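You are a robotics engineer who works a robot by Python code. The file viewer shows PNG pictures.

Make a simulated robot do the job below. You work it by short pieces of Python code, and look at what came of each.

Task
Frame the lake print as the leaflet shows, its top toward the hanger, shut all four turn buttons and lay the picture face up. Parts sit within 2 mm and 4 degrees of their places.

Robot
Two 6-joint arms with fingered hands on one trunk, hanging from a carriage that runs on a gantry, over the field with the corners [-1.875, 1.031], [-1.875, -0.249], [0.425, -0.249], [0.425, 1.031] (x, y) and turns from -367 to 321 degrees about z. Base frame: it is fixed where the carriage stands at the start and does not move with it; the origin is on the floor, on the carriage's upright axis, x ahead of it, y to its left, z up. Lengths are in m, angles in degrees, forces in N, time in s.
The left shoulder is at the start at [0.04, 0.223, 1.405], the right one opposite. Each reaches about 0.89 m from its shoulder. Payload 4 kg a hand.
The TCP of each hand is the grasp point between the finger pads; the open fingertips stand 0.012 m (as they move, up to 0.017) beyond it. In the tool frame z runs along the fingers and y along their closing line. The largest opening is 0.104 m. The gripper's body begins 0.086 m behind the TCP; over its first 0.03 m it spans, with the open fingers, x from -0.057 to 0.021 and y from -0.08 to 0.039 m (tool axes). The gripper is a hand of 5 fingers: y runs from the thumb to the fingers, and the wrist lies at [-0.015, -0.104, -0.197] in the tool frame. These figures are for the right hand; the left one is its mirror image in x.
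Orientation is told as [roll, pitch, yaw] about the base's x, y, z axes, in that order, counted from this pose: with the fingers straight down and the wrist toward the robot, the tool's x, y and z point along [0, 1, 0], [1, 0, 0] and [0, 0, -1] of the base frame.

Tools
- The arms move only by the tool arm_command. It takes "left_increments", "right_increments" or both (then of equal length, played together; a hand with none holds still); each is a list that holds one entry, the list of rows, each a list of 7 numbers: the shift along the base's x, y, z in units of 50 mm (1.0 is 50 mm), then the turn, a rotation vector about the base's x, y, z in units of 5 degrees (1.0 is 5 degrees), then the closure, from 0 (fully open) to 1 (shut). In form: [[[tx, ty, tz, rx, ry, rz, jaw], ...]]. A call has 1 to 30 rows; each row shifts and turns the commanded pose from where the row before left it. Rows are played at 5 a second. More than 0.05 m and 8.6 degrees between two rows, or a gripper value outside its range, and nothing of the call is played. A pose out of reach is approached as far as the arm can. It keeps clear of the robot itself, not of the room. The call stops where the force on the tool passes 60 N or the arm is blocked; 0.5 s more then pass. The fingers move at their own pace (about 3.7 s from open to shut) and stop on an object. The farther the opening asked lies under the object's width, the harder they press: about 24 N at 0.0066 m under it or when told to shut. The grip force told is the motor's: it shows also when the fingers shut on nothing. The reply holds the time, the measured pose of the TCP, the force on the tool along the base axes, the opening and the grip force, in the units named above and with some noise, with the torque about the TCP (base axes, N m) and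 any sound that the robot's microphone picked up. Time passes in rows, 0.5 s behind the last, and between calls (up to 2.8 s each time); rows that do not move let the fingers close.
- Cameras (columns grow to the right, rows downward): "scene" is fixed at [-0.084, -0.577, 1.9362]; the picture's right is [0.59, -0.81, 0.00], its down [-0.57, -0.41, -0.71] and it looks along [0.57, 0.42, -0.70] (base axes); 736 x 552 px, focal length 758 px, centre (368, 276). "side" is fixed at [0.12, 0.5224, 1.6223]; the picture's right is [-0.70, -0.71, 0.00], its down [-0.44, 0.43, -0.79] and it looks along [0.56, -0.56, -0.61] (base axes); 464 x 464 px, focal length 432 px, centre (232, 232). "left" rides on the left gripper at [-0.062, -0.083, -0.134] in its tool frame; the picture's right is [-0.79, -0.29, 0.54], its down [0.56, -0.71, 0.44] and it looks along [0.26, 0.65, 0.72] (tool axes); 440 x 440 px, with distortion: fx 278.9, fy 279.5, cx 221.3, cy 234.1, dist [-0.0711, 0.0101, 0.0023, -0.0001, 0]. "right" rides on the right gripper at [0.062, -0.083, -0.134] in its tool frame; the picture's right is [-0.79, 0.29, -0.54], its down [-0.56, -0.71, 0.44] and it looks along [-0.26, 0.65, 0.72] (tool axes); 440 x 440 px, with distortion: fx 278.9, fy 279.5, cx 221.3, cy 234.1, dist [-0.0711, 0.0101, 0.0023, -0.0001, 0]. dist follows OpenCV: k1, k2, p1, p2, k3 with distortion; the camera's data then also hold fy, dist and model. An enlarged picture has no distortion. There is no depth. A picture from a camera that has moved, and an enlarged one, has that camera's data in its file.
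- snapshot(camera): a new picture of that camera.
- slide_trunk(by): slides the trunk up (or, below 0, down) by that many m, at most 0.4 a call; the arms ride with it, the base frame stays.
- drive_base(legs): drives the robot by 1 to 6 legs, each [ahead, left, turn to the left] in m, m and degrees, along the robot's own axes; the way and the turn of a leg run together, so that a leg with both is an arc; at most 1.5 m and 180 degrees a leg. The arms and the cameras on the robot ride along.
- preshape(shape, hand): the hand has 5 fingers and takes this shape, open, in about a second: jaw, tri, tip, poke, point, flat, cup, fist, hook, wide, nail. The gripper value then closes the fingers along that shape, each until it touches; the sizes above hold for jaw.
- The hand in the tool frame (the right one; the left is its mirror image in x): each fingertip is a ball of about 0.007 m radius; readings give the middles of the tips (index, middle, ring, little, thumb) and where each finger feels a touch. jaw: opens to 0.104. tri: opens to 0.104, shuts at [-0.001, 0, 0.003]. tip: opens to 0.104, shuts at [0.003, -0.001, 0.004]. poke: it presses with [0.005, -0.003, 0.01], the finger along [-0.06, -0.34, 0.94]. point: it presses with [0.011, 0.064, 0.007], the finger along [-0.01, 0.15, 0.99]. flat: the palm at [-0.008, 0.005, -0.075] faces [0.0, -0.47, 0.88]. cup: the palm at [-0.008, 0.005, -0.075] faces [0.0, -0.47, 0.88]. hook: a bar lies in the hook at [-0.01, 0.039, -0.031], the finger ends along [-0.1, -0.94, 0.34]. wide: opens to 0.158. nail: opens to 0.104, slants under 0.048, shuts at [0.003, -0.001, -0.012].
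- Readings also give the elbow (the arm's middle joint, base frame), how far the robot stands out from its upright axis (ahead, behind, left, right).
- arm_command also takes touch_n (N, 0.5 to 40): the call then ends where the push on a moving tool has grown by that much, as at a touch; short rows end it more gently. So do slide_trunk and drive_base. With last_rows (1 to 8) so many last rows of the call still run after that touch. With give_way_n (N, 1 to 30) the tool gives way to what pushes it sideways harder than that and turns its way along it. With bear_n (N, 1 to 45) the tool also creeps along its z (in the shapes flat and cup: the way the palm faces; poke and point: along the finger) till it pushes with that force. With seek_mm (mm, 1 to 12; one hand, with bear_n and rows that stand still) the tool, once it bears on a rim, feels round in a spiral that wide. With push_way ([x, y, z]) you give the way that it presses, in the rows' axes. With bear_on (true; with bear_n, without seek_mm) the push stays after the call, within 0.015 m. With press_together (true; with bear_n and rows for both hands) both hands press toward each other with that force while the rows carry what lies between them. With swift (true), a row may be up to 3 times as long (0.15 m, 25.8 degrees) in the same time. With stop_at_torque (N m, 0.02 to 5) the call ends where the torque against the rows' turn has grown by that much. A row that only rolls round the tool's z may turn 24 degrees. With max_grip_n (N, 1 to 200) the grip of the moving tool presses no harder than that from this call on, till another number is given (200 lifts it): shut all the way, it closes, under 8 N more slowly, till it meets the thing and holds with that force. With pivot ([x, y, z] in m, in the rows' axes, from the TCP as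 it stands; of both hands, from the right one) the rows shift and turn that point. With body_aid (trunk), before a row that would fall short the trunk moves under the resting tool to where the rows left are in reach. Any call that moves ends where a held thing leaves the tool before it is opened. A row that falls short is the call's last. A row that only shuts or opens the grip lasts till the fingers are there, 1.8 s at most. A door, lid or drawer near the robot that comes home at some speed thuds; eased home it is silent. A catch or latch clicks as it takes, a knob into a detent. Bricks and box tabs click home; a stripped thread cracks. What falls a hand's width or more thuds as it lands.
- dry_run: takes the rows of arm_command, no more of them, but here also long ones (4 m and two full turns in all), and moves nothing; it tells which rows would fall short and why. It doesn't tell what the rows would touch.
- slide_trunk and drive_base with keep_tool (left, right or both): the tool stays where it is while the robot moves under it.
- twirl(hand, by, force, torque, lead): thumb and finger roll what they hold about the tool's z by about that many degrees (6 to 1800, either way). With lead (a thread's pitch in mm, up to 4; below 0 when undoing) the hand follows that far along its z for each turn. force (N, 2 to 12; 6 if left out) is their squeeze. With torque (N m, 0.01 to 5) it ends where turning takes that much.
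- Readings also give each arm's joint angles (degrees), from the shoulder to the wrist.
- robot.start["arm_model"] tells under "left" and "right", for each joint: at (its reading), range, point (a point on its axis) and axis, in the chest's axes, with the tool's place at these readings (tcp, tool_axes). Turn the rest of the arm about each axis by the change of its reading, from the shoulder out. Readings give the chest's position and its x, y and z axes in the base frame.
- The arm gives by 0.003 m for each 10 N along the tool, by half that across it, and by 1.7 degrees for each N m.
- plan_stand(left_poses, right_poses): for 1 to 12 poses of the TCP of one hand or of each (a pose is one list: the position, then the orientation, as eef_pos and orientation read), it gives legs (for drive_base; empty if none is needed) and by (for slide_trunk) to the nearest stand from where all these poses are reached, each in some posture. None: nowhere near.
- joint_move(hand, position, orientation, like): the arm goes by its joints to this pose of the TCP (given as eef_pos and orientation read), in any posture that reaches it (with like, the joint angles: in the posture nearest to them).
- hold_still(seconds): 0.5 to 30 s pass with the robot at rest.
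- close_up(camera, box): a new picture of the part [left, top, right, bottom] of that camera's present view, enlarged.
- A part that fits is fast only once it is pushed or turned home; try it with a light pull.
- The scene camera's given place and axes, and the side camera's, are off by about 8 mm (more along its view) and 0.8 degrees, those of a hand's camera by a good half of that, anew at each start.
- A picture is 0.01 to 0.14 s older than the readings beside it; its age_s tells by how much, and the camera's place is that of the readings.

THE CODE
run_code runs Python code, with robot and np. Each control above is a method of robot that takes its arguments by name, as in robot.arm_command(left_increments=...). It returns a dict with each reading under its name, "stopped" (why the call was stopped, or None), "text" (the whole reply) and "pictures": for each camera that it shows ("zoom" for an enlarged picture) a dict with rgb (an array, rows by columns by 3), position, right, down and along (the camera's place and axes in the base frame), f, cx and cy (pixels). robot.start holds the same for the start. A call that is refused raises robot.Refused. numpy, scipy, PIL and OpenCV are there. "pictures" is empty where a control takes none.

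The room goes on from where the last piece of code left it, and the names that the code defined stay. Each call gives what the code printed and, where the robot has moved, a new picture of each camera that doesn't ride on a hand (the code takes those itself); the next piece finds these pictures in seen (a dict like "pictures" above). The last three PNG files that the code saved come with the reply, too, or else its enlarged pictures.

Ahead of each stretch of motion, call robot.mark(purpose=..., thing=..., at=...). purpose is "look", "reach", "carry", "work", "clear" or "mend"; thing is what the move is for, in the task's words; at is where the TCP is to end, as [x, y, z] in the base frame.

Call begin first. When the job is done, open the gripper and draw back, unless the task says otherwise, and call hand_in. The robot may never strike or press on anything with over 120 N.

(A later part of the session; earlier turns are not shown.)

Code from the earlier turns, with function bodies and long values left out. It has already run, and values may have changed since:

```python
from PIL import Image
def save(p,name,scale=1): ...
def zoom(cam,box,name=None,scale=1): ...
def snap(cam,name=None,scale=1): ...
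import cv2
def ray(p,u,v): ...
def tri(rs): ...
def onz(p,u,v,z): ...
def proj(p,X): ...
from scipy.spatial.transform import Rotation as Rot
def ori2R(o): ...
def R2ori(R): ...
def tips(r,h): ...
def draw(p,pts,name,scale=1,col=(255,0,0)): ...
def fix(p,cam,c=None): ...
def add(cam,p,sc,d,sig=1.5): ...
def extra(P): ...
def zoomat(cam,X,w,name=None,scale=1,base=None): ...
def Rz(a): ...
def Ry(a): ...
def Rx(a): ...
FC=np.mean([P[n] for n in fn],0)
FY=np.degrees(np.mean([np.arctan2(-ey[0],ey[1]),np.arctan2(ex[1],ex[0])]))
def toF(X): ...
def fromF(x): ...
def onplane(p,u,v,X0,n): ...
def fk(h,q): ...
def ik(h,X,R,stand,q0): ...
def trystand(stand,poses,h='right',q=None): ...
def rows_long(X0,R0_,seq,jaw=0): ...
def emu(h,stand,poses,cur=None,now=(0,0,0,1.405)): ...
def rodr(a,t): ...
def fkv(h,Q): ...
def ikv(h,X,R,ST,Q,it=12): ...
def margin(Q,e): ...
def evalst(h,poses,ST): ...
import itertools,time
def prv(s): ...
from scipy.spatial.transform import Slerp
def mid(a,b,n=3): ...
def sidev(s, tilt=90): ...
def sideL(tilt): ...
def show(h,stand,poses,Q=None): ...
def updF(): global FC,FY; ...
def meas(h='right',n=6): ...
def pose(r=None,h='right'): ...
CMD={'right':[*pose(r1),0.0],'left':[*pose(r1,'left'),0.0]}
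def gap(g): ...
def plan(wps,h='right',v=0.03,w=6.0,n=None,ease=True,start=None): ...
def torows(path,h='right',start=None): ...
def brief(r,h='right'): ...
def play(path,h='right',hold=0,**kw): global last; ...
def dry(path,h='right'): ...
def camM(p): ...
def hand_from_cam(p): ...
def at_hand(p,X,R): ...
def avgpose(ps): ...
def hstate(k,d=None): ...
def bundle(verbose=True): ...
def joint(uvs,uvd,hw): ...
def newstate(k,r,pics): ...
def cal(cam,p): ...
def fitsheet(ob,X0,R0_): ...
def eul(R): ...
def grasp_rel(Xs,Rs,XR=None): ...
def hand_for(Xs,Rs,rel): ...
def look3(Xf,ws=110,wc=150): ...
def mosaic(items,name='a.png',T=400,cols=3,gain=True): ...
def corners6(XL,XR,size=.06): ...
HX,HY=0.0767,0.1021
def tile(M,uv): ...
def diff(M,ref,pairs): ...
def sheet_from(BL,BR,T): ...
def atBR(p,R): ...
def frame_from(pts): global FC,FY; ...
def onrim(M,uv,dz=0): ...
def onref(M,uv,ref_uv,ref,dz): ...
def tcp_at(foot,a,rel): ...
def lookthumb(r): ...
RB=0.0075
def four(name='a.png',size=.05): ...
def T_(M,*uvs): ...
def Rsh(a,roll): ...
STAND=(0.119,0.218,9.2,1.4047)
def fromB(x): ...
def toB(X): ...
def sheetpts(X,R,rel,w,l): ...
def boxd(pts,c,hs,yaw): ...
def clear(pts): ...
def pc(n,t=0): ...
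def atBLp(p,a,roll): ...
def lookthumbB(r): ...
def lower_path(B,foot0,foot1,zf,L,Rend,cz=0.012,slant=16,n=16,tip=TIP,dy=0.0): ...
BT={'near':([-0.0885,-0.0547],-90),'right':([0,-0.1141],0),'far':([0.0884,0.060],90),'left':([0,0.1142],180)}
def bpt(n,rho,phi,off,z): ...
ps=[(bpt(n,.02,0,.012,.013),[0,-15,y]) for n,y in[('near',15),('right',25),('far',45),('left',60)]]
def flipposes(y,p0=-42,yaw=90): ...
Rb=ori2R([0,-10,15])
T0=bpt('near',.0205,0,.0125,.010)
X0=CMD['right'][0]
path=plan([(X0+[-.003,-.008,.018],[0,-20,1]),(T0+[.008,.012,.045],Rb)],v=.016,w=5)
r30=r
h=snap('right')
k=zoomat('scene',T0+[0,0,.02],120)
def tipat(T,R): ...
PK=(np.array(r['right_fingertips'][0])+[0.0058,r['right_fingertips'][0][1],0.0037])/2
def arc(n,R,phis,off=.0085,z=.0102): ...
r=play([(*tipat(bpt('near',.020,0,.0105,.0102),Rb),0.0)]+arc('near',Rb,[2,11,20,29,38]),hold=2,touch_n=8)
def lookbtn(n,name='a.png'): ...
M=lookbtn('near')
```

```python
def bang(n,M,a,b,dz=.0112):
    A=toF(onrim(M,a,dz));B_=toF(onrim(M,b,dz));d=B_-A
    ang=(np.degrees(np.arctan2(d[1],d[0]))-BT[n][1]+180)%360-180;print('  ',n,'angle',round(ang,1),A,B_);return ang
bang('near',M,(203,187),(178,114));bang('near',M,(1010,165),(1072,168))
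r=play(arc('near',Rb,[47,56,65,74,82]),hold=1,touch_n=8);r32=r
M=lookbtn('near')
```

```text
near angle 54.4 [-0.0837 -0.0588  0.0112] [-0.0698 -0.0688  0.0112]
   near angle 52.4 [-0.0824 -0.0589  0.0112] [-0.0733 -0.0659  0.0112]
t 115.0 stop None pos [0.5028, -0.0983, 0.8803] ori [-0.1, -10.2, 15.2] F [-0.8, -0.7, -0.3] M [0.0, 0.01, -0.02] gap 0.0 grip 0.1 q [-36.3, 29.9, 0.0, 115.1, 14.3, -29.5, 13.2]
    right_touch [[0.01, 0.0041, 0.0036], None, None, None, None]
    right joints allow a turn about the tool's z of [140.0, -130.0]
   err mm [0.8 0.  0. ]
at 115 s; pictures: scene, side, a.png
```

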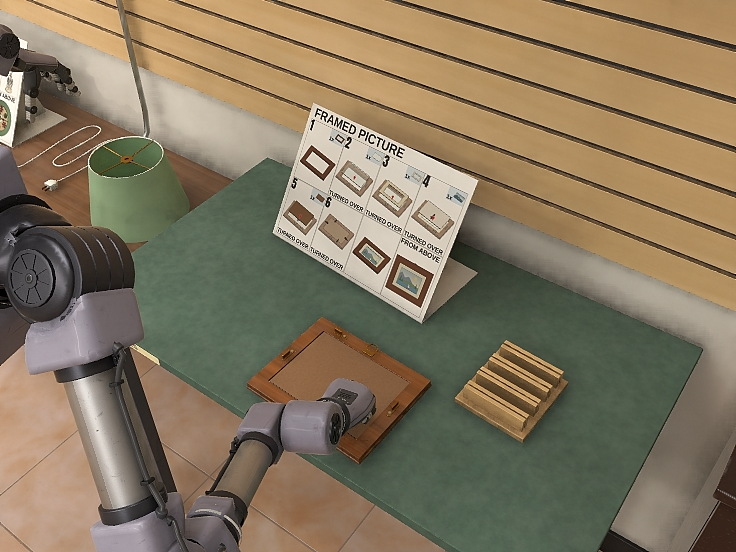

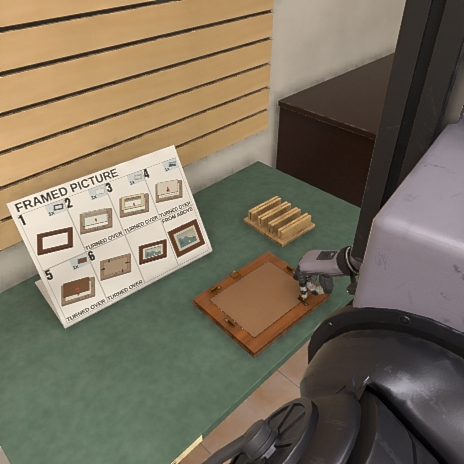

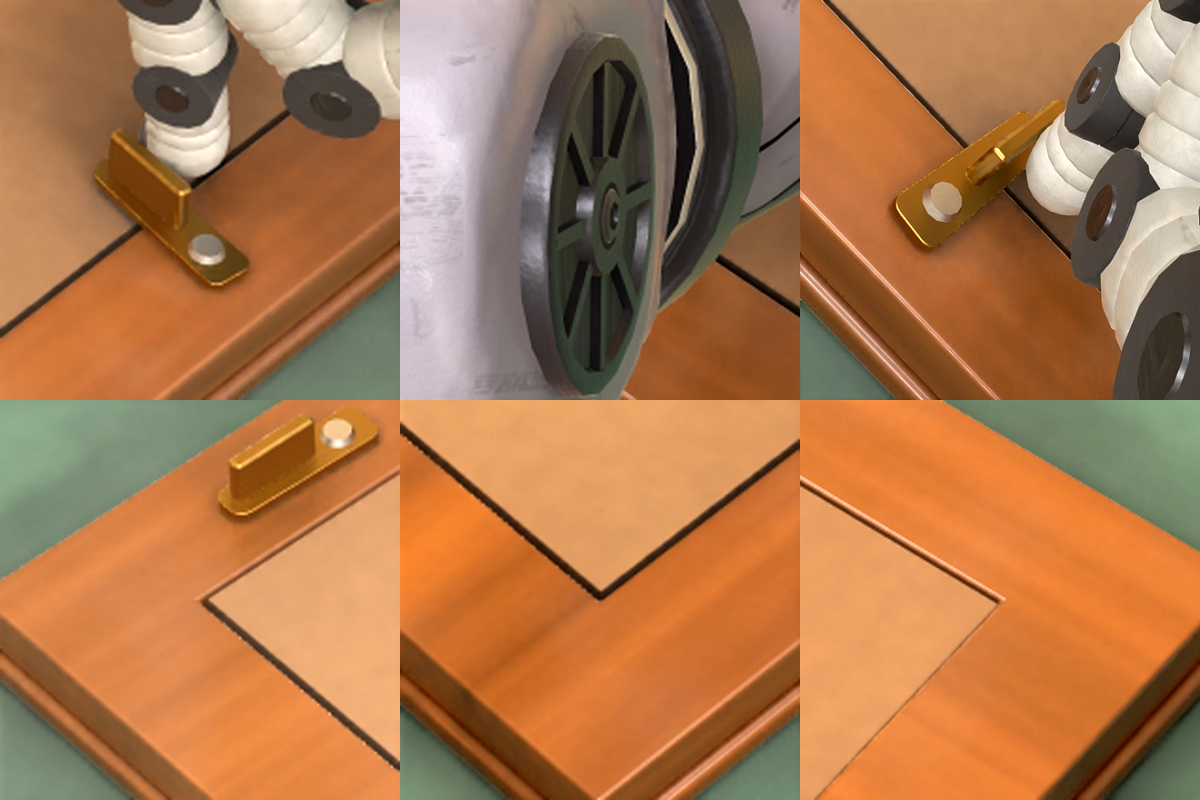

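```python
def rectify(q,im,n,dz,T=330,span=.044):
    # top-down view in the shut button's own axes: up = inward
    (px,py),a=BT[n];u,v=np.meshgrid(np.linspace(-span/2,span/2,T),np.linspace(span/2,-span/2,T))
    L=np.stack([v+.009,-u,np.zeros_like(u)],-1).reshape(-1,3)@Rz(a+90).T+[px,py,dz]
    uv=proj(q,FC+L@Rz(FY).T).reshape(T,T,2).astype(np.float32)-.5
    o=cv2.remap(im,uv[...,0],uv[...,1],cv2.INTER_CUBIC)
    for x in(-.0048,.0048):
        c=int(round((x/span+.5)*(T-1)));o[::4,c]=(0,255,255)
    return o
def topviews(items,name='b.png',dz=.0017):
    out=[]
    for cam,n in items:
        Mx=mosaic([(cam,bpt(n,.009,90,0,.002),.075)],'/tmp/x.jpg',600,1);out.append(rectify(fix(Mx[0],cam),mosaic.im,n,dz))
    while len(out)%4 and len(out)>4: out.append(out[0]*0)
    Image.fromarray(np.vstack([np.hstack(out[i:i+4]) for i in range(0,len(out),4)])).save(name)
bang('near',M,(186,190),(116,131));bang('near',M,(206,281),(96,181),.001);bang('near',M,(899,195),(1020,113),.0017)
topviews([('side','near'),('right','near')])
```

```text
near angle 84.2 [-0.0822 -0.0562  0.0112] [-0.0652 -0.0579  0.0112]
   near angle 82.2 [-0.0925 -0.0507  0.001 ] [-0.0649 -0.0545  0.001 ]
   near angle 81.5 [-0.0929 -0.0506  0.0017] [-0.0643 -0.0549  0.0017]
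at 115 s; pictures: b.png
```

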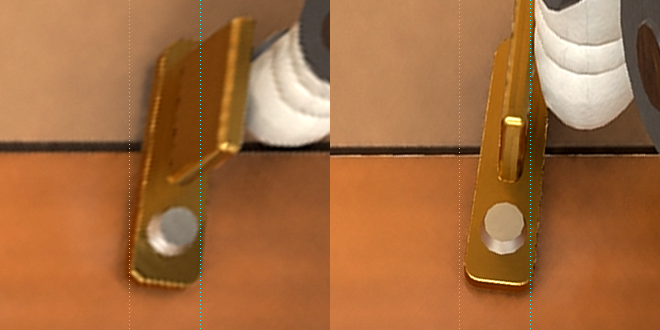

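```python
r=play(arc('near',Rb,[87,90.5]),hold=2,touch_n=6)
topviews([('side','near'),('right','near')])
```

```text
t 116.2 stop None pos [0.5029, -0.0957, 0.8801] ori [-0.1, -10.2, 15.2] F [-1.1, -1.6, 0.3] M [0.0, -0.01, 0.04] gap 0.0 grip 0.0 q [-35.9, 29.4, 0.0, 115.2, 14.4, -29.9, 12.7]
    left_mean force [0.27, 0.14, 0.05]
    right_mean force [-0.49, -0.84, 0.16]
    right_touch [[0.0112, 0.0025, 0.0047], None, None, None, None]
    right joints allow a turn about the tool's z of [140.0, -130.0]
   err mm [-0.3  0.4 -0.2]
at 116 s; pictures: scene, side, b.png
```

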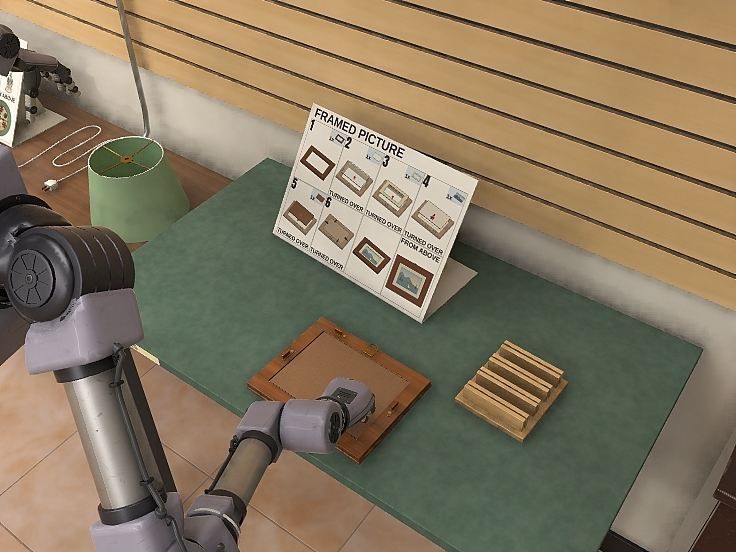

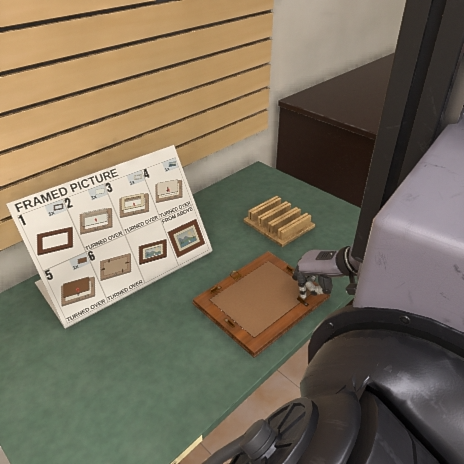

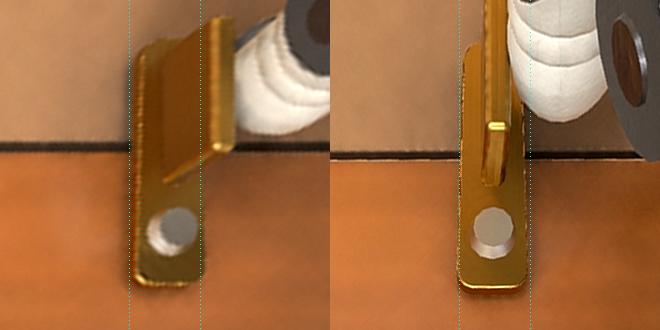

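```python
def do_button(prev,n,R,end=88):
    Rp=CMD['right'][1]
    robot.mark(purpose='reach',thing=n+' turn button',at=tipat(bpt(n,.020,0,.0125,.0102),R)[0].tolist())
    sl=Slerp([0,1],Rot.from_matrix([Rp,R]))
    path=plan([(*tipat(bpt(prev,.016,90,.0125,.014),Rp),None,.005),(*tipat(bpt(prev,.018,90,.016,.028),sl(.05).as_matrix()),None,.012),
               (*tipat(bpt(n,.020,0,.012,.030),R),None,.024),(*tipat(bpt(n,.020,0,.0125,.0102),R),None,.007)],ease=False)
    d=dry(path+arc(n,R,[45,90]));print(d);assert d.startswith('every')
    r=play(path);assert not r['stopped']
    X=avgpose([pose(r),hand_from_cam(snap('right')),CMD['right'][:2],CMD['right'][:2]]);CMD['right'][0]=X[0]
    robot.mark(purpose='work',thing=n+' turn button',at=arc(n,R,[90])[0][0].tolist())
    r=play([(*tipat(bpt(n,.020,0,.0105,.0102),R),0.0)]+arc(n,R,[2,11,20,29,38,47,56,65,73,80,85,end]),hold=1,touch_n=8)
    return r
Rb=ori2R([0,-8,20])
r=do_button('near','right',Rb)
M=lookbtn('right');topviews([('side','right'),('right','right'),('scene','right'),('side','near')])
```

```text
every row is in reach
t 118.6 stop None pos [0.5946, -0.1622, 0.8811] ori [0.1, -8.3, 19.9] F [0.3, -0.2, -0.1] M [-0.01, -0.01, -0.02] gap 0.0 grip 0.3 q [-20.8, 41.4, 0.0, 101.5, 43.1, -32.9, -5.4]
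    right joints allow a turn about the tool's z of [160.0, -130.0]
   err mm [1.3 1.3 0.8]
t 121.9 stop None pos [0.5847, -0.134, 0.8796] ori [0.1, -8.3, 19.9] F [1.4, 0.3, 0.2] M [0.02, -0.01, -0.02] gap 0.0 grip 0.0 q [-21.4, 36.8, 0.0, 104.8, 36.5, -35.4, -3.0]
    right_touch [[0.0081, -0.0057, 0.0025], None, None, None, None]
    right joints allow a turn about the tool's z of [160.0, -120.0]
   err mm [ 1.1  0.7 -0.7]
at 122 s; pictures: scene, side, a.png, b.png
```

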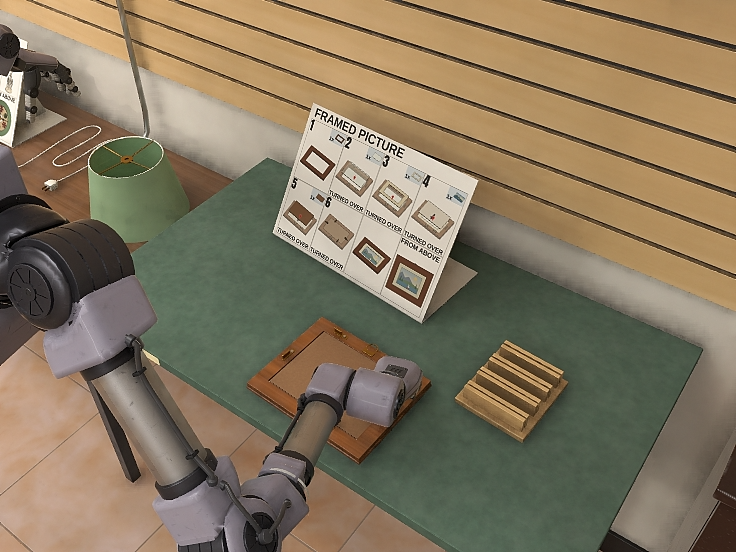

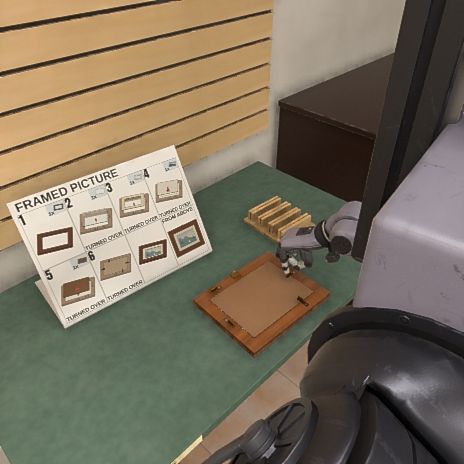

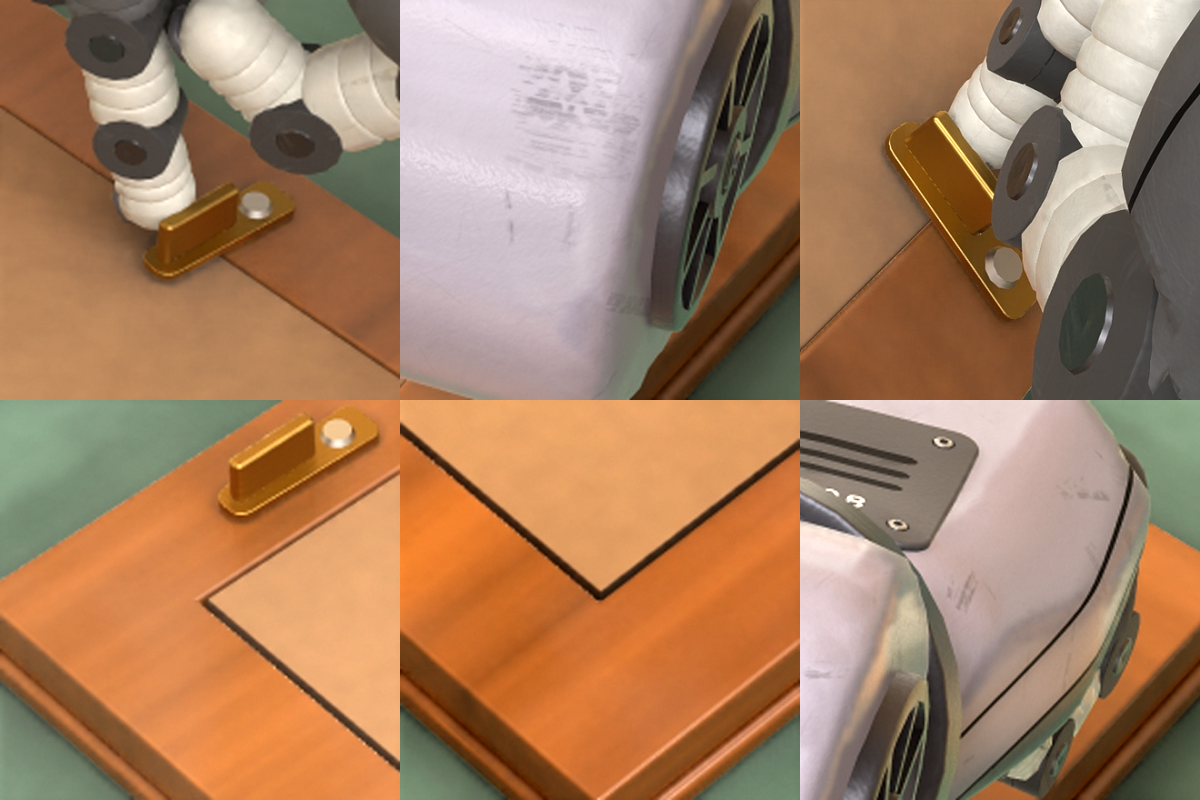

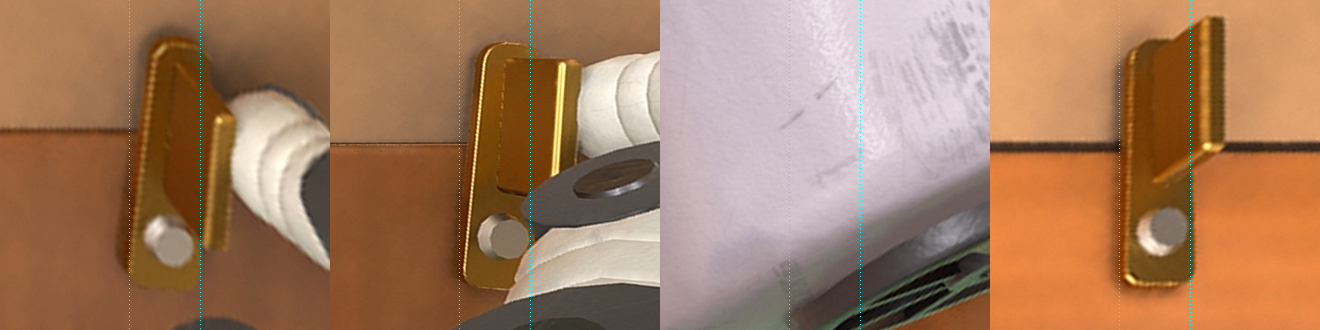

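```python
r=play(arc('right',Rb,[91.5,93.5]),hold=1,touch_n=6)
topviews([('side','right'),('right','right')])
```

```text
t 122.8 stop None pos [0.5822, -0.1325, 0.8798] ori [0.1, -8.3, 19.9] F [0.9, 0.0, 0.4] M [0.02, 0.02, -0.04] gap 0.0 grip 0.1 q [-21.8, 36.9, 0.0, 105.0, 36.3, -35.3, -2.7]
    right_touch [[0.0074, -0.0062, 0.0024], None, None, None, None]
    right joints allow a turn about the tool's z of [160.0, -120.0]
   err mm [ 0.1  1.6 -0.5]
at 123 s; pictures: scene, side, b.png
```

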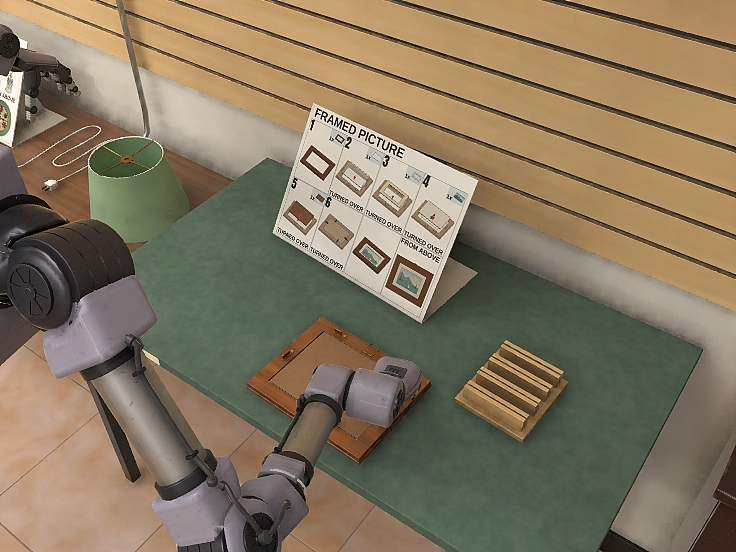

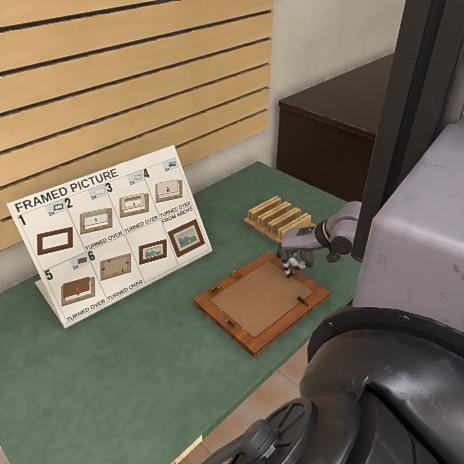

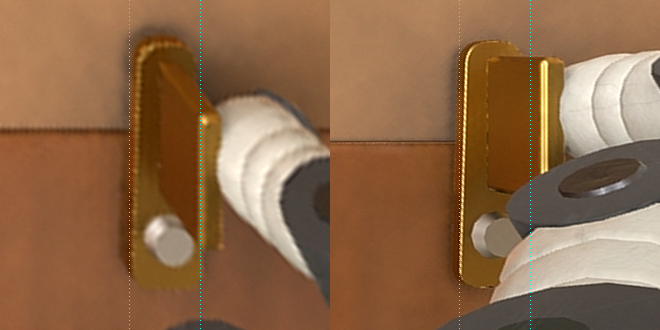

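```python
Rb=ori2R([0,-8,35])
r=do_button('right','far',Rb,90)
M=lookbtn('far');topviews([('side','far'),('right','far'),('scene','far'),('scene','right')])
```

```text
every row is in reach
t 126.1 stop None pos [0.6845, 0.0404, 0.8808] ori [0.0, -8.1, 34.9] F [0.6, -0.2, 0.0] M [0.01, 0.0, 0.02] gap 0.0 grip 0.1 q [5.8, 8.7, 0.0, 92.3, 29.7, -57.7, -30.1]
    right joints allow a turn about the tool's z of [90.0, -140.0]
   err mm [-0.   0.5  0.5]
t 129.2 stop None pos [0.6552, 0.0307, 0.8807] ori [0.0, -8.1, 34.9] F [0.8, 0.2, 0.5] M [0.02, 0.0, 0.04] gap 0.0 grip 0.1 q [0.5, 10.4, 0.0, 98.0, 30.6, -57.6, -28.7]
    right_touch [[-0.0002, -0.0061, 0.0026], None, None, None, None]
    right joints allow a turn about the tool's z of [90.0, -140.0]
   err mm [-0.3  1.   0.4]
at 129 s; pictures: scene, side, a.png, b.png
```

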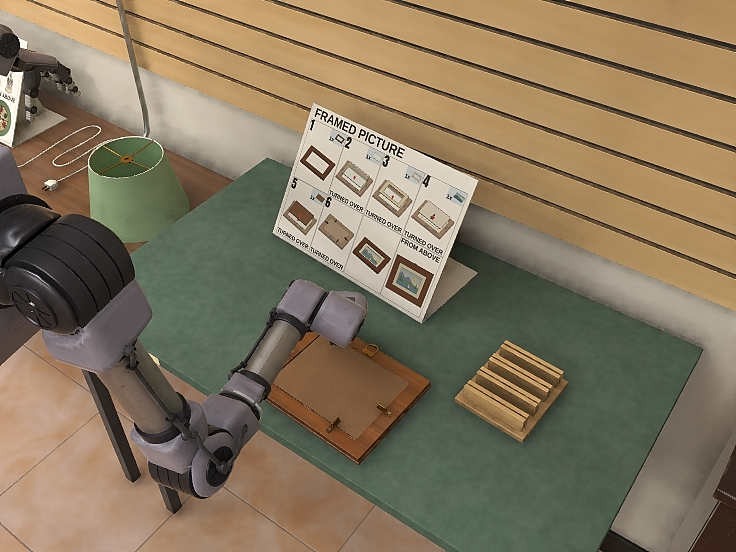

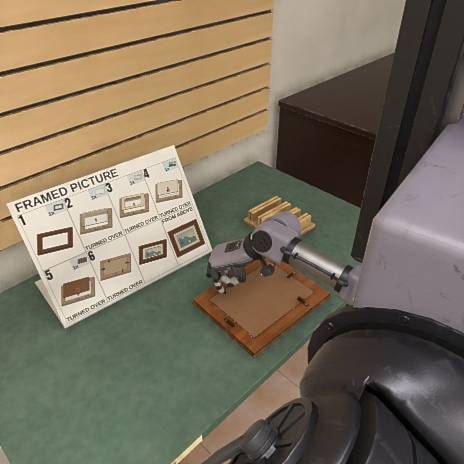

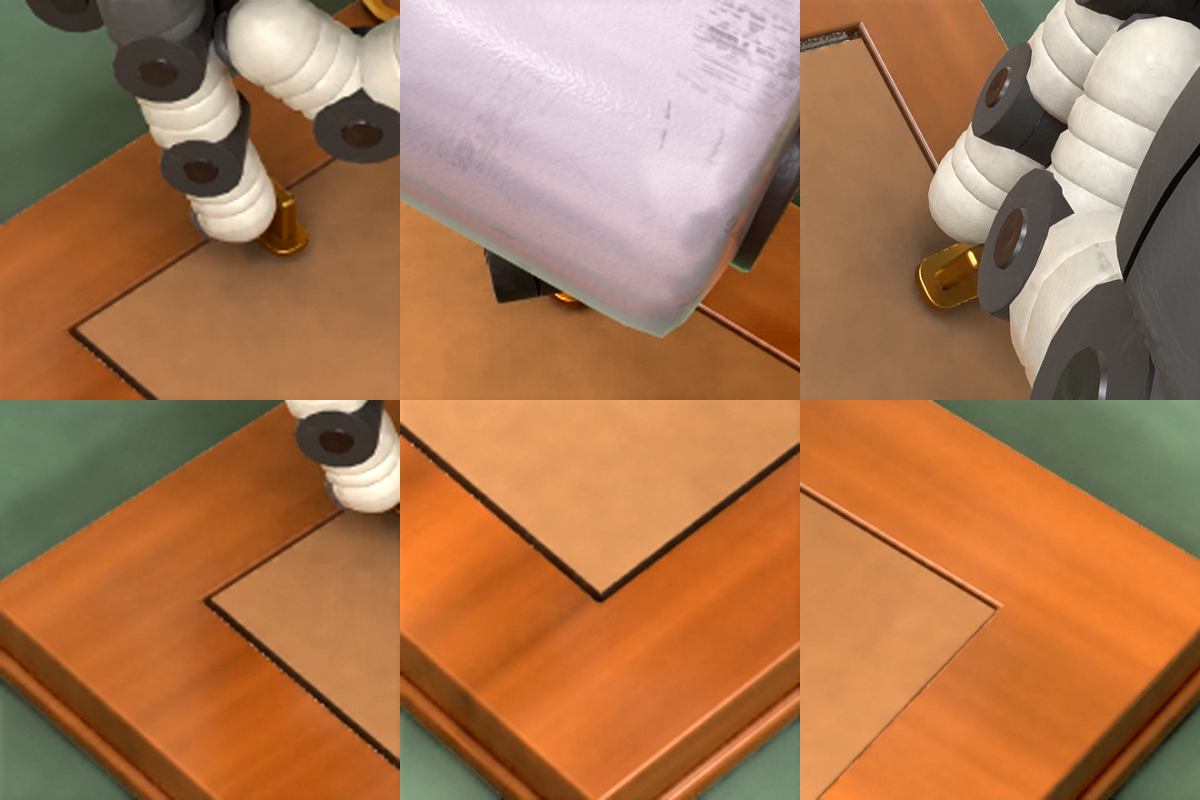

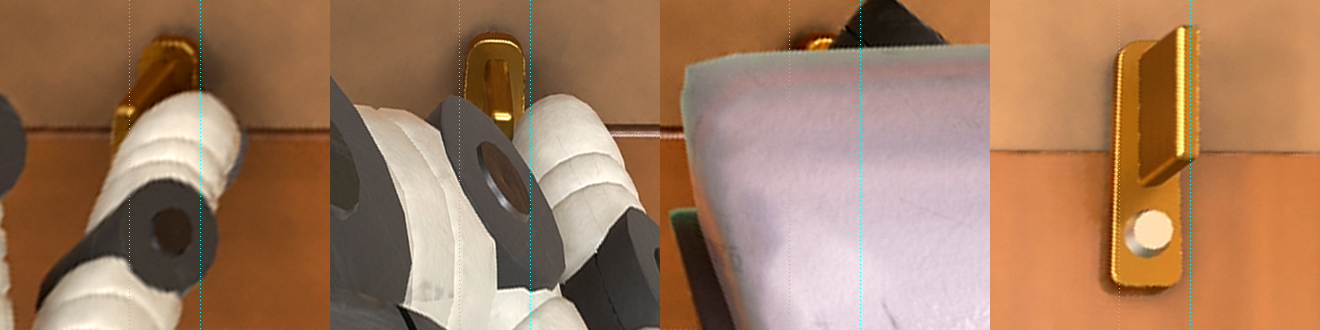

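```python
frame_from([([HX+.0003,HY+.0002],onrim(M,(200,600))),([-HX-.0005,HY+.0002],onrim(M,(601,604))),([HX+.0002,-HY-.0006],onrim(M,(1003,606)))])
Rb=ori2R([0,-8,68])
r=do_button('far','left',Rb,89)
M=lookbtn('left');topviews([('side','left'),('right','left'),('side','far'),('scene','far')])
```

```text
frame [ 0.5769 -0.031   0.8668] -2.7056959066795065 [[-0.1, 0.1], [0.1, 0.0], [0.0, -0.1]]
every row is in reach
t 131.8 stop None pos [0.5675, 0.0938, 0.8819] ori [0.1, -8.2, 67.9] F [-0.5, 0.0, 0.0] M [-0.02, 0.02, -0.01] gap 0.0 grip 0.0 q [-3.5, 8.3, 0.0, 105.8, 46.0, -76.4, -56.9]
    right joints allow a turn about the tool's z of [50.0, -60.0]
   err mm [-0.2 -0.3  1.6]
t 135.1 stop None pos [0.5764, 0.0667, 0.8788] ori [0.1, -8.1, 67.9] F [-0.9, 0.1, 0.3] M [-0.02, 0.03, -0.01] gap 0.0 grip 0.1 q [-2.8, 13.7, 0.0, 103.8, 51.2, -74.6, -57.0]
    right_touch [[-0.0001, -0.001, 0.0025], None, None, None, None]
    right joints allow a turn about the tool's z of [70.0, -60.0]
   err mm [-1.2  1.5 -1.5]
at 135 s; pictures: scene, side, a.png, b.png
```

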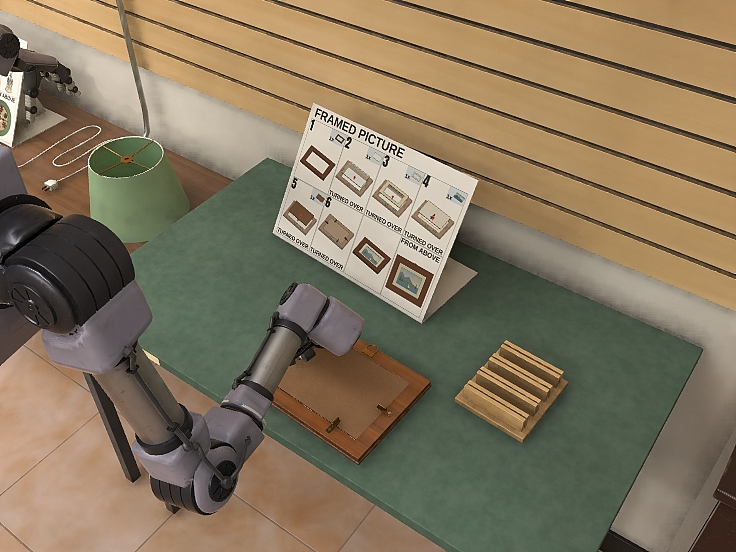

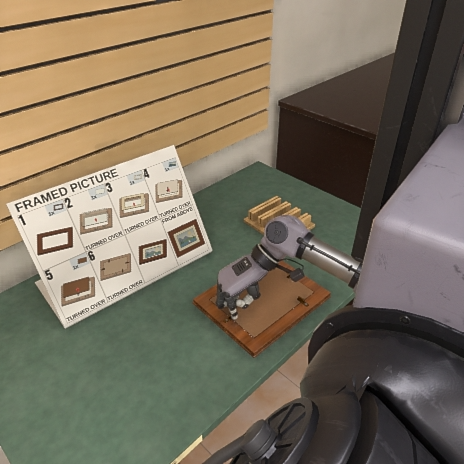

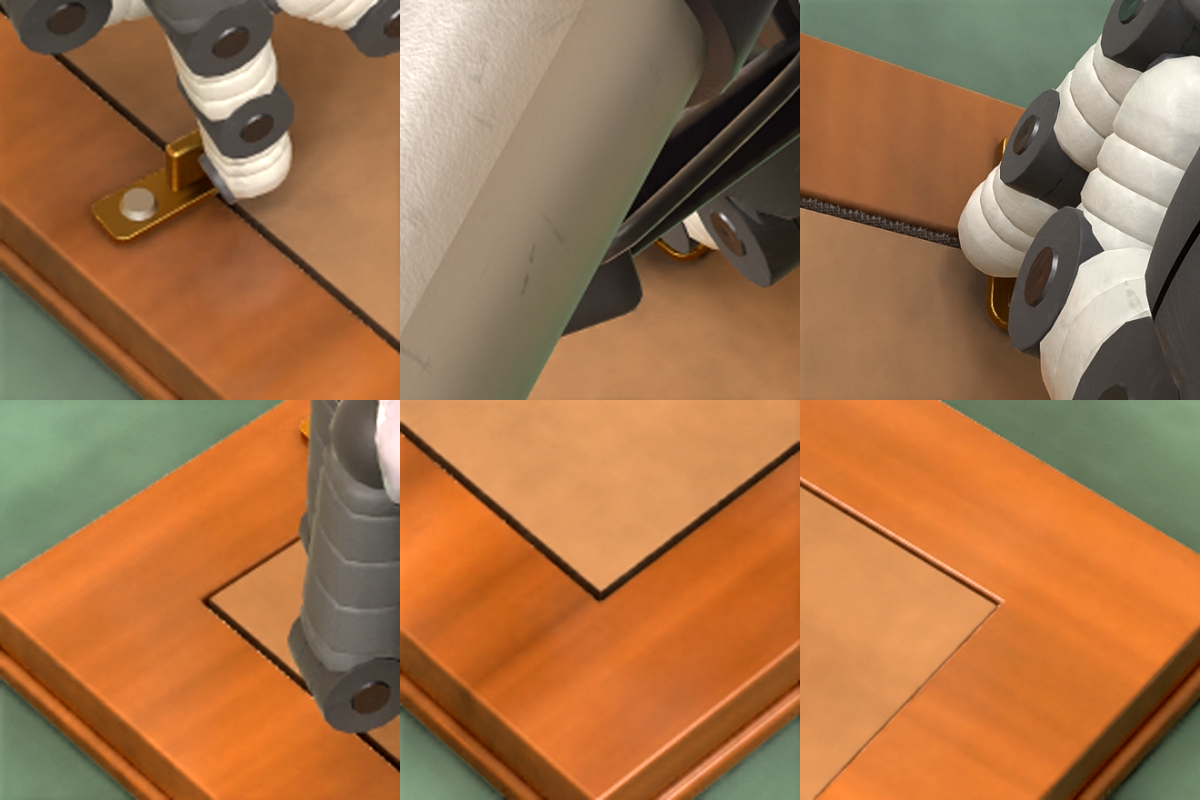

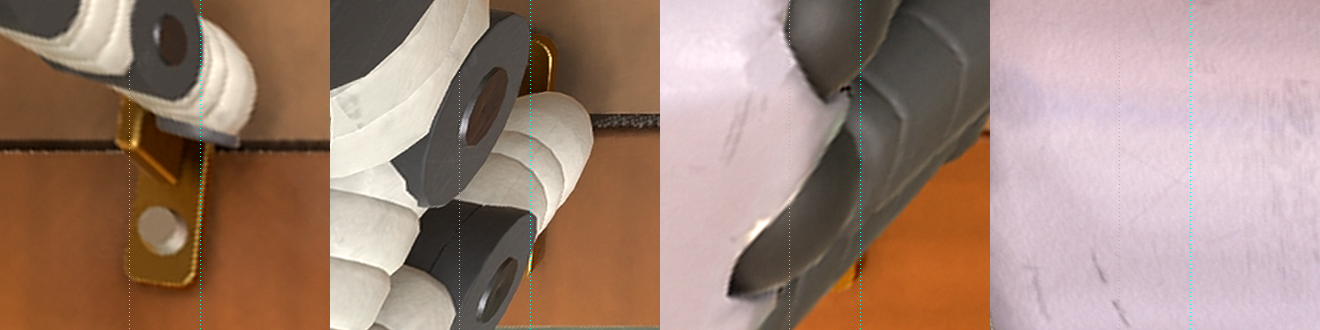

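```python
r=play(arc('left',Rb,[92.5,95]),hold=1,touch_n=6)
topviews([('side','left'),('right','left')])
M=mosaic([('scene',[0.437,-0.35,.84],.08),('scene',[0.437,-0.17,.84],.08),('side',[0.437,0.1,.84],.08),('side',[0.437,-0.06,.84],.08),('side',fromF([-.103,.129,-.008]),.05),('scene',fromF([-.103,-.129,-.008]),.05)])
```

```text
t 135.9 stop None pos [0.5783, 0.0654, 0.8801] ori [0.1, -8.1, 67.9] F [-0.7, -0.5, -0.1] M [-0.02, 0.02, 0.0] gap 0.0 grip 0.1 q [-2.5, 13.9, 0.0, 103.4, 51.4, -74.6, -57.1]
    right_touch [[0.0002, 0.0018, 0.0034], None, None, None, None]
    right joints allow a turn about the tool's z of [70.0, -60.0]
   err mm [-1.   0.8 -0.2]
at 136 s; pictures: scene, side, b.png, a.png
```

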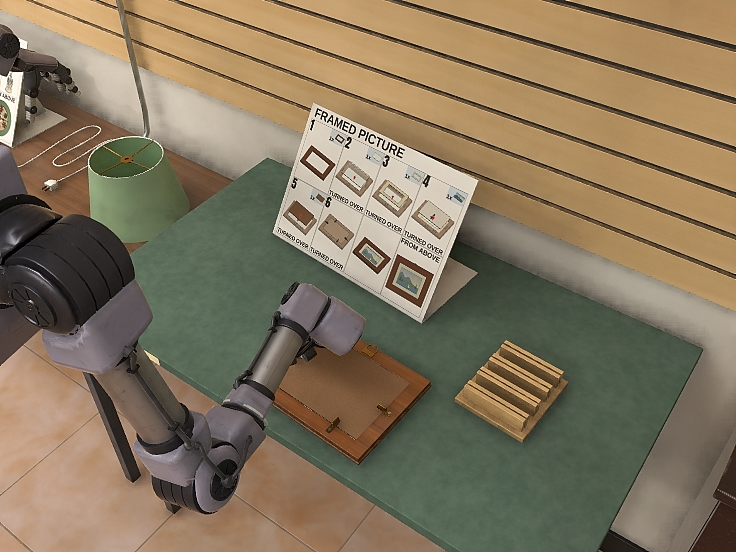

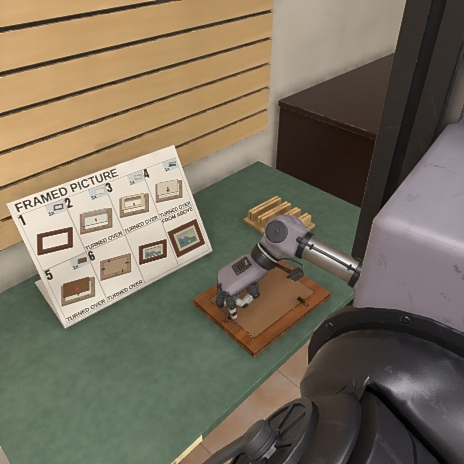

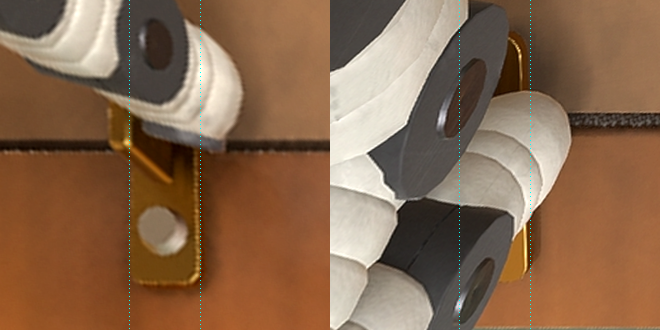

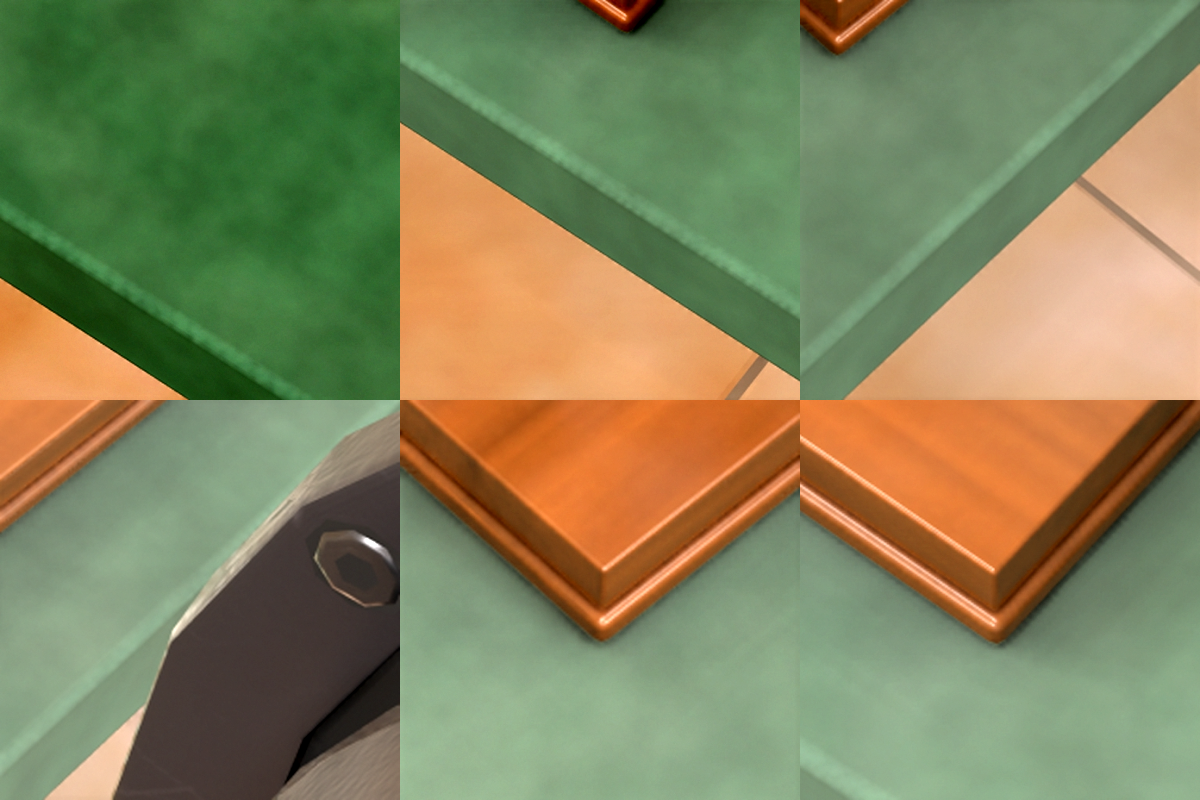

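```python
for uv in[(150,303),(600,180),(1000,175),(850,315),(100,665)]: print(onz(tile(M,uv),*uv,0.8498))
for uv in[(100,342),(600,252),(1000,253)]: print(onplane(tile(M,uv),*uv,np.array([0.435,0,0]),np.array([1.,0,0])))
for dz in(-.012,-.015,-.017): print(dz,toF(onrim(M,(601,643),dz)),toF(onrim(M,(998,645),dz)))
print(toF(onrim(M,(603,572))),toF(onrim(M,(995,573))))
def flipposes(y=-.027,p0=-42,yaw=90,c=(0.6,-0.04)):
    out=[([0.52,y,.88],[0,-10,25]),([0.46,y,.88],[0,-10,20]),([0.42,y,.90],[0,-25,5]),([0.40,y,.872],[0,p0,0]),([0.43,y,.866],[0,p0,0]),([0.445,y,.94],[0,p0,0]),([0.475,y,.99],[0,p0,0]),([0.54,y,1.04],[0,-20,0]),([0.6,y,1.06],[0,0,0])]
    c=np.array([*c,0]);d=Rz(yaw)@[1,0,0]
    out2=[(list((c-d*.08+[.6,y,0])/2+[0,0,1.06]),[0,0,yaw/2]),(list(c-d*.08+[0,0,1.055]),[0,5,yaw]),(list(c-d*.02+[0,0,1.035]),[0,25,yaw]),(list(c+d*.025+[0,0,1.005]),[0,40,yaw]),(list(c+d*.07+[0,0,.885]),[0,40,yaw]),(list(c+d*.11+[0,0,.885]),[0,40,yaw])]
    return out,out2
ST=np.array(list(itertools.product(np.arange(-.12,.2,.03),np.arange(-.15,.40,.04),np.arange(-30,61,5),[1.2,1.27,1.34,1.405,1.46,1.52])))
F1=evalst('right',flipposes()[0],ST)
k=np.argsort(-F1)[:8];print('f1',[(ST[i].round(3).tolist(),round(F1[i])) for i in k])
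for yaw,c in[(0,(.59,-.04)),(90,(.6,-.05)),(-90,(.6,-.05))]:
    F2=evalst('right',flipposes(yaw=yaw,c=c)[0][-1:]+flipposes(yaw=yaw,c=c)[1],ST);Mm=np.minimum(F1,F2);k=np.argsort(-Mm)[:8]
    print(yaw,[(ST[i].round(3).tolist(),round(Mm[i])) for i in k])
    A=F1.reshape(-1,6).max(1);Bm=F2.reshape(-1,6).max(1);Mm=np.minimum(A,Bm);k=np.argsort(-Mm)[:5]
    print('   two heights',[(ST[6*i,:3].round(3).tolist(),ST[F1.reshape(-1,6)[i].argmax(),3],ST[F2.reshape(-1,6)[i].argmax(),3],round(Mm[i])) for i in k])
```

```text
[ 0.4358 -0.3383  0.8498]
[ 0.4359 -0.171   0.8498]
[0.4368 0.1011 0.8498]
[0.4367 0.1454 0.8498]
[ 0.4372 -0.0256  0.8498]
[ 0.435  -0.3287  0.8241]
[ 0.435  -0.1711  0.8241]
[0.435  0.1013 0.8249]
-0.012 [-0.1066  0.1323 -0.012 ] [-0.107  -0.1317 -0.012 ]
-0.015 [-0.1051  0.1307 -0.015 ] [-0.1056 -0.1305 -0.015 ]
-0.017 [-0.1041  0.1297 -0.017 ] [-0.1046 -0.1297 -0.017 ]
[-0.1036  0.1294  0.    ] [-0.1039 -0.1289  0.    ]
f1 [([-0.12, 0.05, 40.0, 1.405], 28), ([-0.12, 0.09, 35.0, 1.405], 25), ([-0.12, 0.09, 40.0, 1.405], 24), ([-0.09, 0.09, 35.0, 1.405], 24), ([-0.12, 0.13, 35.0, 1.405], 24), ([-0.09, 0.13, 35.0, 1.405], 24), ([-0.09, 0.05, 40.0, 1.405], 24), ([-0.12, 0.13, 30.0, 1.34], 23)]
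0 [([0.06, 0.09, 30.0, 1.46], 5), ([0.06, 0.13, 30.0, 1.46], 5), ([0.03, 0.05, 40.0, 1.46], 5), ([0.06, 0.09, 35.0, 1.46], 4), ([0.09, 0.09, 45.0, 1.52], 4), ([0.09, 0.13, 25.0, 1.46], 4), ([0.06, 0.09, 45.0, 1.52], 4), ([0.0, 0.01, 50.0, 1.46], 4)]
   two heights [([0.09, 0.13, 35.0], np.float64(1.46), np.float64(1.52), 9), ([0.12, 0.13, 30.0], np.float64(1.46), np.float64(1.52), 8), ([0.12, 0.17, 25.0], np.float64(1.46), np.float64(1.52), 8), ([0.09, 0.13, 30.0], np.float64(1.46), np.float64(1.52), 7), ([0.06, 0.09, 40.0], np.float64(1.46), np.float64(1.52), 7)]
90 [([-0.09, 0.25, 25.0, 1.405], 11), ([-0.06, 0.09, 35.0, 1.46], 11), ([-0.03, 0.17, 25.0, 1.46], 11), ([-0.03, 0.21, 25.0, 1.46], 10), ([-0.03, 0.09, 30.0, 1.46], 10), ([-0.03, 0.13, 30.0, 1.46], 10), ([-0.06, 0.17, 30.0, 1.46], 10), ([-0.03, 0.13, 25.0, 1.46], 10)]
   two heights [([0.0, 0.21, 25.0], np.float64(1.405), np.float64(1.52), 16), ([0.0, 0.13, 30.0], np.float64(1.46), np.float64(1.52), 15), ([0.03, 0.25, 20.0], np.float64(1.405), np.float64(1.52), 14), ([0.0, 0.17, 25.0], np.float64(1.405), np.float64(1.52), 14), ([0.03, 0.13, 30.0], np.float64(1.46), np.float64(1.52), 13)]
-90 [([-0.12, -0.07, 50.0, 1.52], 13), ([-0.12, -0.11, 55.0, 1.52], 11), ([-0.12, -0.03, 50.0, 1.52], 10), ([-0.09, 0.01, 40.0, 1.52], 10), ([-0.12, -0.07, 55.0, 1.52], 9), ([-0.12, -0.11, 60.0, 1.52], 9), ([-0.12, 0.01, 35.0, 1.46], 9), ([-0.09, -0.03, 40.0, 1.52], 9)]
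   two heights [([-0.12, -0.07, 50.0], np.float64(1.52), np.float64(1.52), 13), ([-0.12, -0.11, 55.0], np.float64(1.52), np.float64(1.52), 11), ([-0.12, -0.03, 50.0], np.float64(1.46), np.float64(1.52), 10), ([-0.09, 0.01, 40.0], np.float64(1.46), np.float64(1.52), 10), ([-0.12, -0.07, 55.0], np.float64(1.46), np.float64(1.52), 9)]
at 136 s; pictures: none, as the robot has not moved
```

```python
ZT=0.8498;LF=0.210
def liftposes(xfoot,y,ths,pitch=-48,d0=.015,tip=np.array([0,-.0342,.0026]),slant=13):
    R=ori2R([0,pitch,0]);ps=np.radians(90+pitch-slant);out=[]
    for t in ths:
        th=np.radians(t);a=max(th,ps);d=d0+RB*max(0,th-ps)
        E=np.array([xfoot-LF*np.cos(th),ZT+LF*np.sin(th)]);C=E-d*np.array([-np.cos(a),np.sin(a)])-RB*np.array([np.sin(a),np.cos(a)])
        out.append((np.array([C[0],y,C[1]])-R@tip,R))
    return out
def heldpose(xfoot,y,a,lift=0,side=-1):
    # a: hand pitch; foot edge on the face side (side=-1) or at the hanger ring (side=+1)
    R=ori2R([0,a,0]);v=np.array([0,-.0085,.196]) if side<0 else np.array([0,.0105,.1995])
    return np.array([xfoot,y,ZT+lift])-R@v,R
def fullflip(xf2,y=-.03):
    lp=liftposes(.619,y,[0,12,24,35])
    ps=[(np.array([.44,y,.93]),ori2R([0,-25,8])),(lp[0][0]+[-.03,0,.02],ori2R([0,-42,0])),(lp[0][0]+[-.03,0,-.004],lp[0][1])]+lp
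    ps+=[heldpose(.619,y,a) for a in(-35,-22,-12)]+[heldpose((.619+xf2)/2,y,0,.008)]+[heldpose(xf2,y,a,0,1) for a in(10,25,38)]
    ps+=[(np.array([xf2+.16,y,.95]),ori2R([0,40,0])),(np.array([xf2+.18,y,.885]),ori2R([0,40,0])),(np.array([xf2+.21,y,.885]),ori2R([0,40,0]))]
    return [(X,list(R2ori(R))) for X,R in ps]
ST=np.array(list(itertools.product(np.arange(-.02,.17,.02),np.arange(0,.26,.025),np.arange(15,56,5),[1.405,1.44,1.47,1.5,1.53])))
for xf in(.47,.49):
    Mm=evalst('right',fullflip(xf),ST);k=np.argsort(-Mm)[:8];print(xf,[(ST[i].round(3).tolist(),round(Mm[i])) for i in k])
s=tuple(ST[k[0]]);show('right',s,fullflip(.49))
```

```text
0.47 [([0.02, 0.1, 35.0, 1.47], 10), ([0.02, 0.075, 45.0, 1.5], 9), ([0.02, 0.05, 45.0, 1.5], 9), ([0.04, 0.075, 40.0, 1.5], 9), ([0.0, 0.05, 45.0, 1.47], 9), ([0.02, 0.125, 35.0, 1.47], 9), ([0.04, 0.075, 45.0, 1.5], 9), ([-0.02, 0.025, 45.0, 1.44], 8)]
0.49 [([0.04, 0.1, 35.0, 1.47], 10), ([0.04, 0.075, 45.0, 1.5], 9), ([0.02, 0.05, 45.0, 1.47], 9), ([0.04, 0.125, 35.0, 1.47], 9), ([0.06, 0.125, 30.0, 1.47], 8), ([0.04, 0.075, 40.0, 1.47], 8), ([0.06, 0.075, 40.0, 1.5], 8), ([0.02, 0.1, 35.0, 1.44], 8)]
   [ 0.44 -0.03  0.93] [  0. -25.   8.] [-46.  10. 102. -88. -26. 112.]  18 el [ 0.05 -0.24  1.21] wr [ 0.27 -0.07  1.06]
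   [ 0.409 -0.03   0.883] [  0. -42.   0.] [ -41.    4.   80. -128.  -48.  152.]  16 el [ 0.05 -0.19  1.19] wr [ 0.2  -0.05  0.96]
   [ 0.409 -0.03   0.859] [  0. -48.   0.] [ -35.    4.   67. -136.  -59.  161.]  11 el [ 0.07 -0.18  1.17] wr [ 0.19 -0.05  0.91]
   [ 0.439 -0.03   0.863] [  0. -48.   0.] [ -33.    6.   68. -133.  -56.  159.]  13 el [ 0.09 -0.18  1.17] wr [ 0.22 -0.05  0.92]
   [ 0.444 -0.03   0.907] [  0. -48.   0.] [ -38.    6.   80. -128.  -52.  152.]  20 el [ 0.07 -0.2   1.18] wr [ 0.23 -0.05  0.96]
   [ 0.458 -0.03   0.949] [  0. -48.   0.] [ -41.    8.   90. -122.  -48.  145.]  24 el [ 0.06 -0.21  1.19] wr [ 0.24 -0.05  1.  ]
   [ 0.477 -0.03   0.982] [  0. -48.   0.] [ -42.   10.   97. -115.  -45.  137.]  24 el [ 0.07 -0.23  1.2 ] wr [ 0.26 -0.05  1.04]
   [ 0.514 -0.03   1.015] [  0. -35.   0.] [-41.  11. 111. -78. -37. 101.]  25 el [ 0.08 -0.23  1.2 ] wr [ 0.31 -0.05  1.12]
   [ 0.553 -0.03   1.035] [  0. -22.   0.] [-33.  15. 121. -38. -49.  63.]  23 el [ 0.12 -0.22  1.17] wr [ 0.38 -0.05  1.18]
   [ 0.587 -0.03   1.043] [  0. -12.   0.] [-25.  23. 123. -17. -64.  54.]  21 el [ 0.19 -0.23  1.17] wr [ 0.44 -0.05  1.21]
   [ 0.563 -0.03   1.054] [0. 0. 0.] [-22.  29. 129.  -2. -80.  52.]  15 el [ 0.22 -0.24  1.18] wr [ 0.46 -0.05  1.25]
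   [ 0.514 -0.03   1.048] [ 0. 10.  0.] [-24.  29. 134.   5. -89.  52.]  10 el [ 0.22 -0.25  1.18] wr [ 0.45 -0.05  1.26]
   [ 0.565 -0.03   1.035] [ 0. 25.  0.] [ -9.  37. 120.  28. -97.  51.]  18 el [ 0.31 -0.24  1.19] wr [ 0.55 -0.05  1.26]
   [ 0.605 -0.03   1.013] [ 0. 38.  0.] [   6.   33.   99.   35. -104.   40.]  11 el [ 0.36 -0.18  1.19] wr [ 0.64 -0.05  1.23]
   [ 0.65 -0.03  0.95] [ 0. 40.  0.] [ 17.  27.  74.  27. -95.  28.]  20 el [ 0.39 -0.12  1.19] wr [ 0.7  -0.05  1.17]
   [ 0.67  -0.03   0.885] [ 0. 40.  0.] [ 26.  23.  49.  22. -80.  19.]  34 el [ 0.41 -0.07  1.2 ] wr [ 0.72 -0.05  1.1 ]
   [ 0.7   -0.03   0.885] [ 0. 40.  0.] [ 40.  22.  26.  19. -71.  13.]  11 el [ 0.46 -0.04  1.24] wr [ 0.75 -0.05  1.1 ]
at 136 s; pictures: none, as the robot has not moved
```

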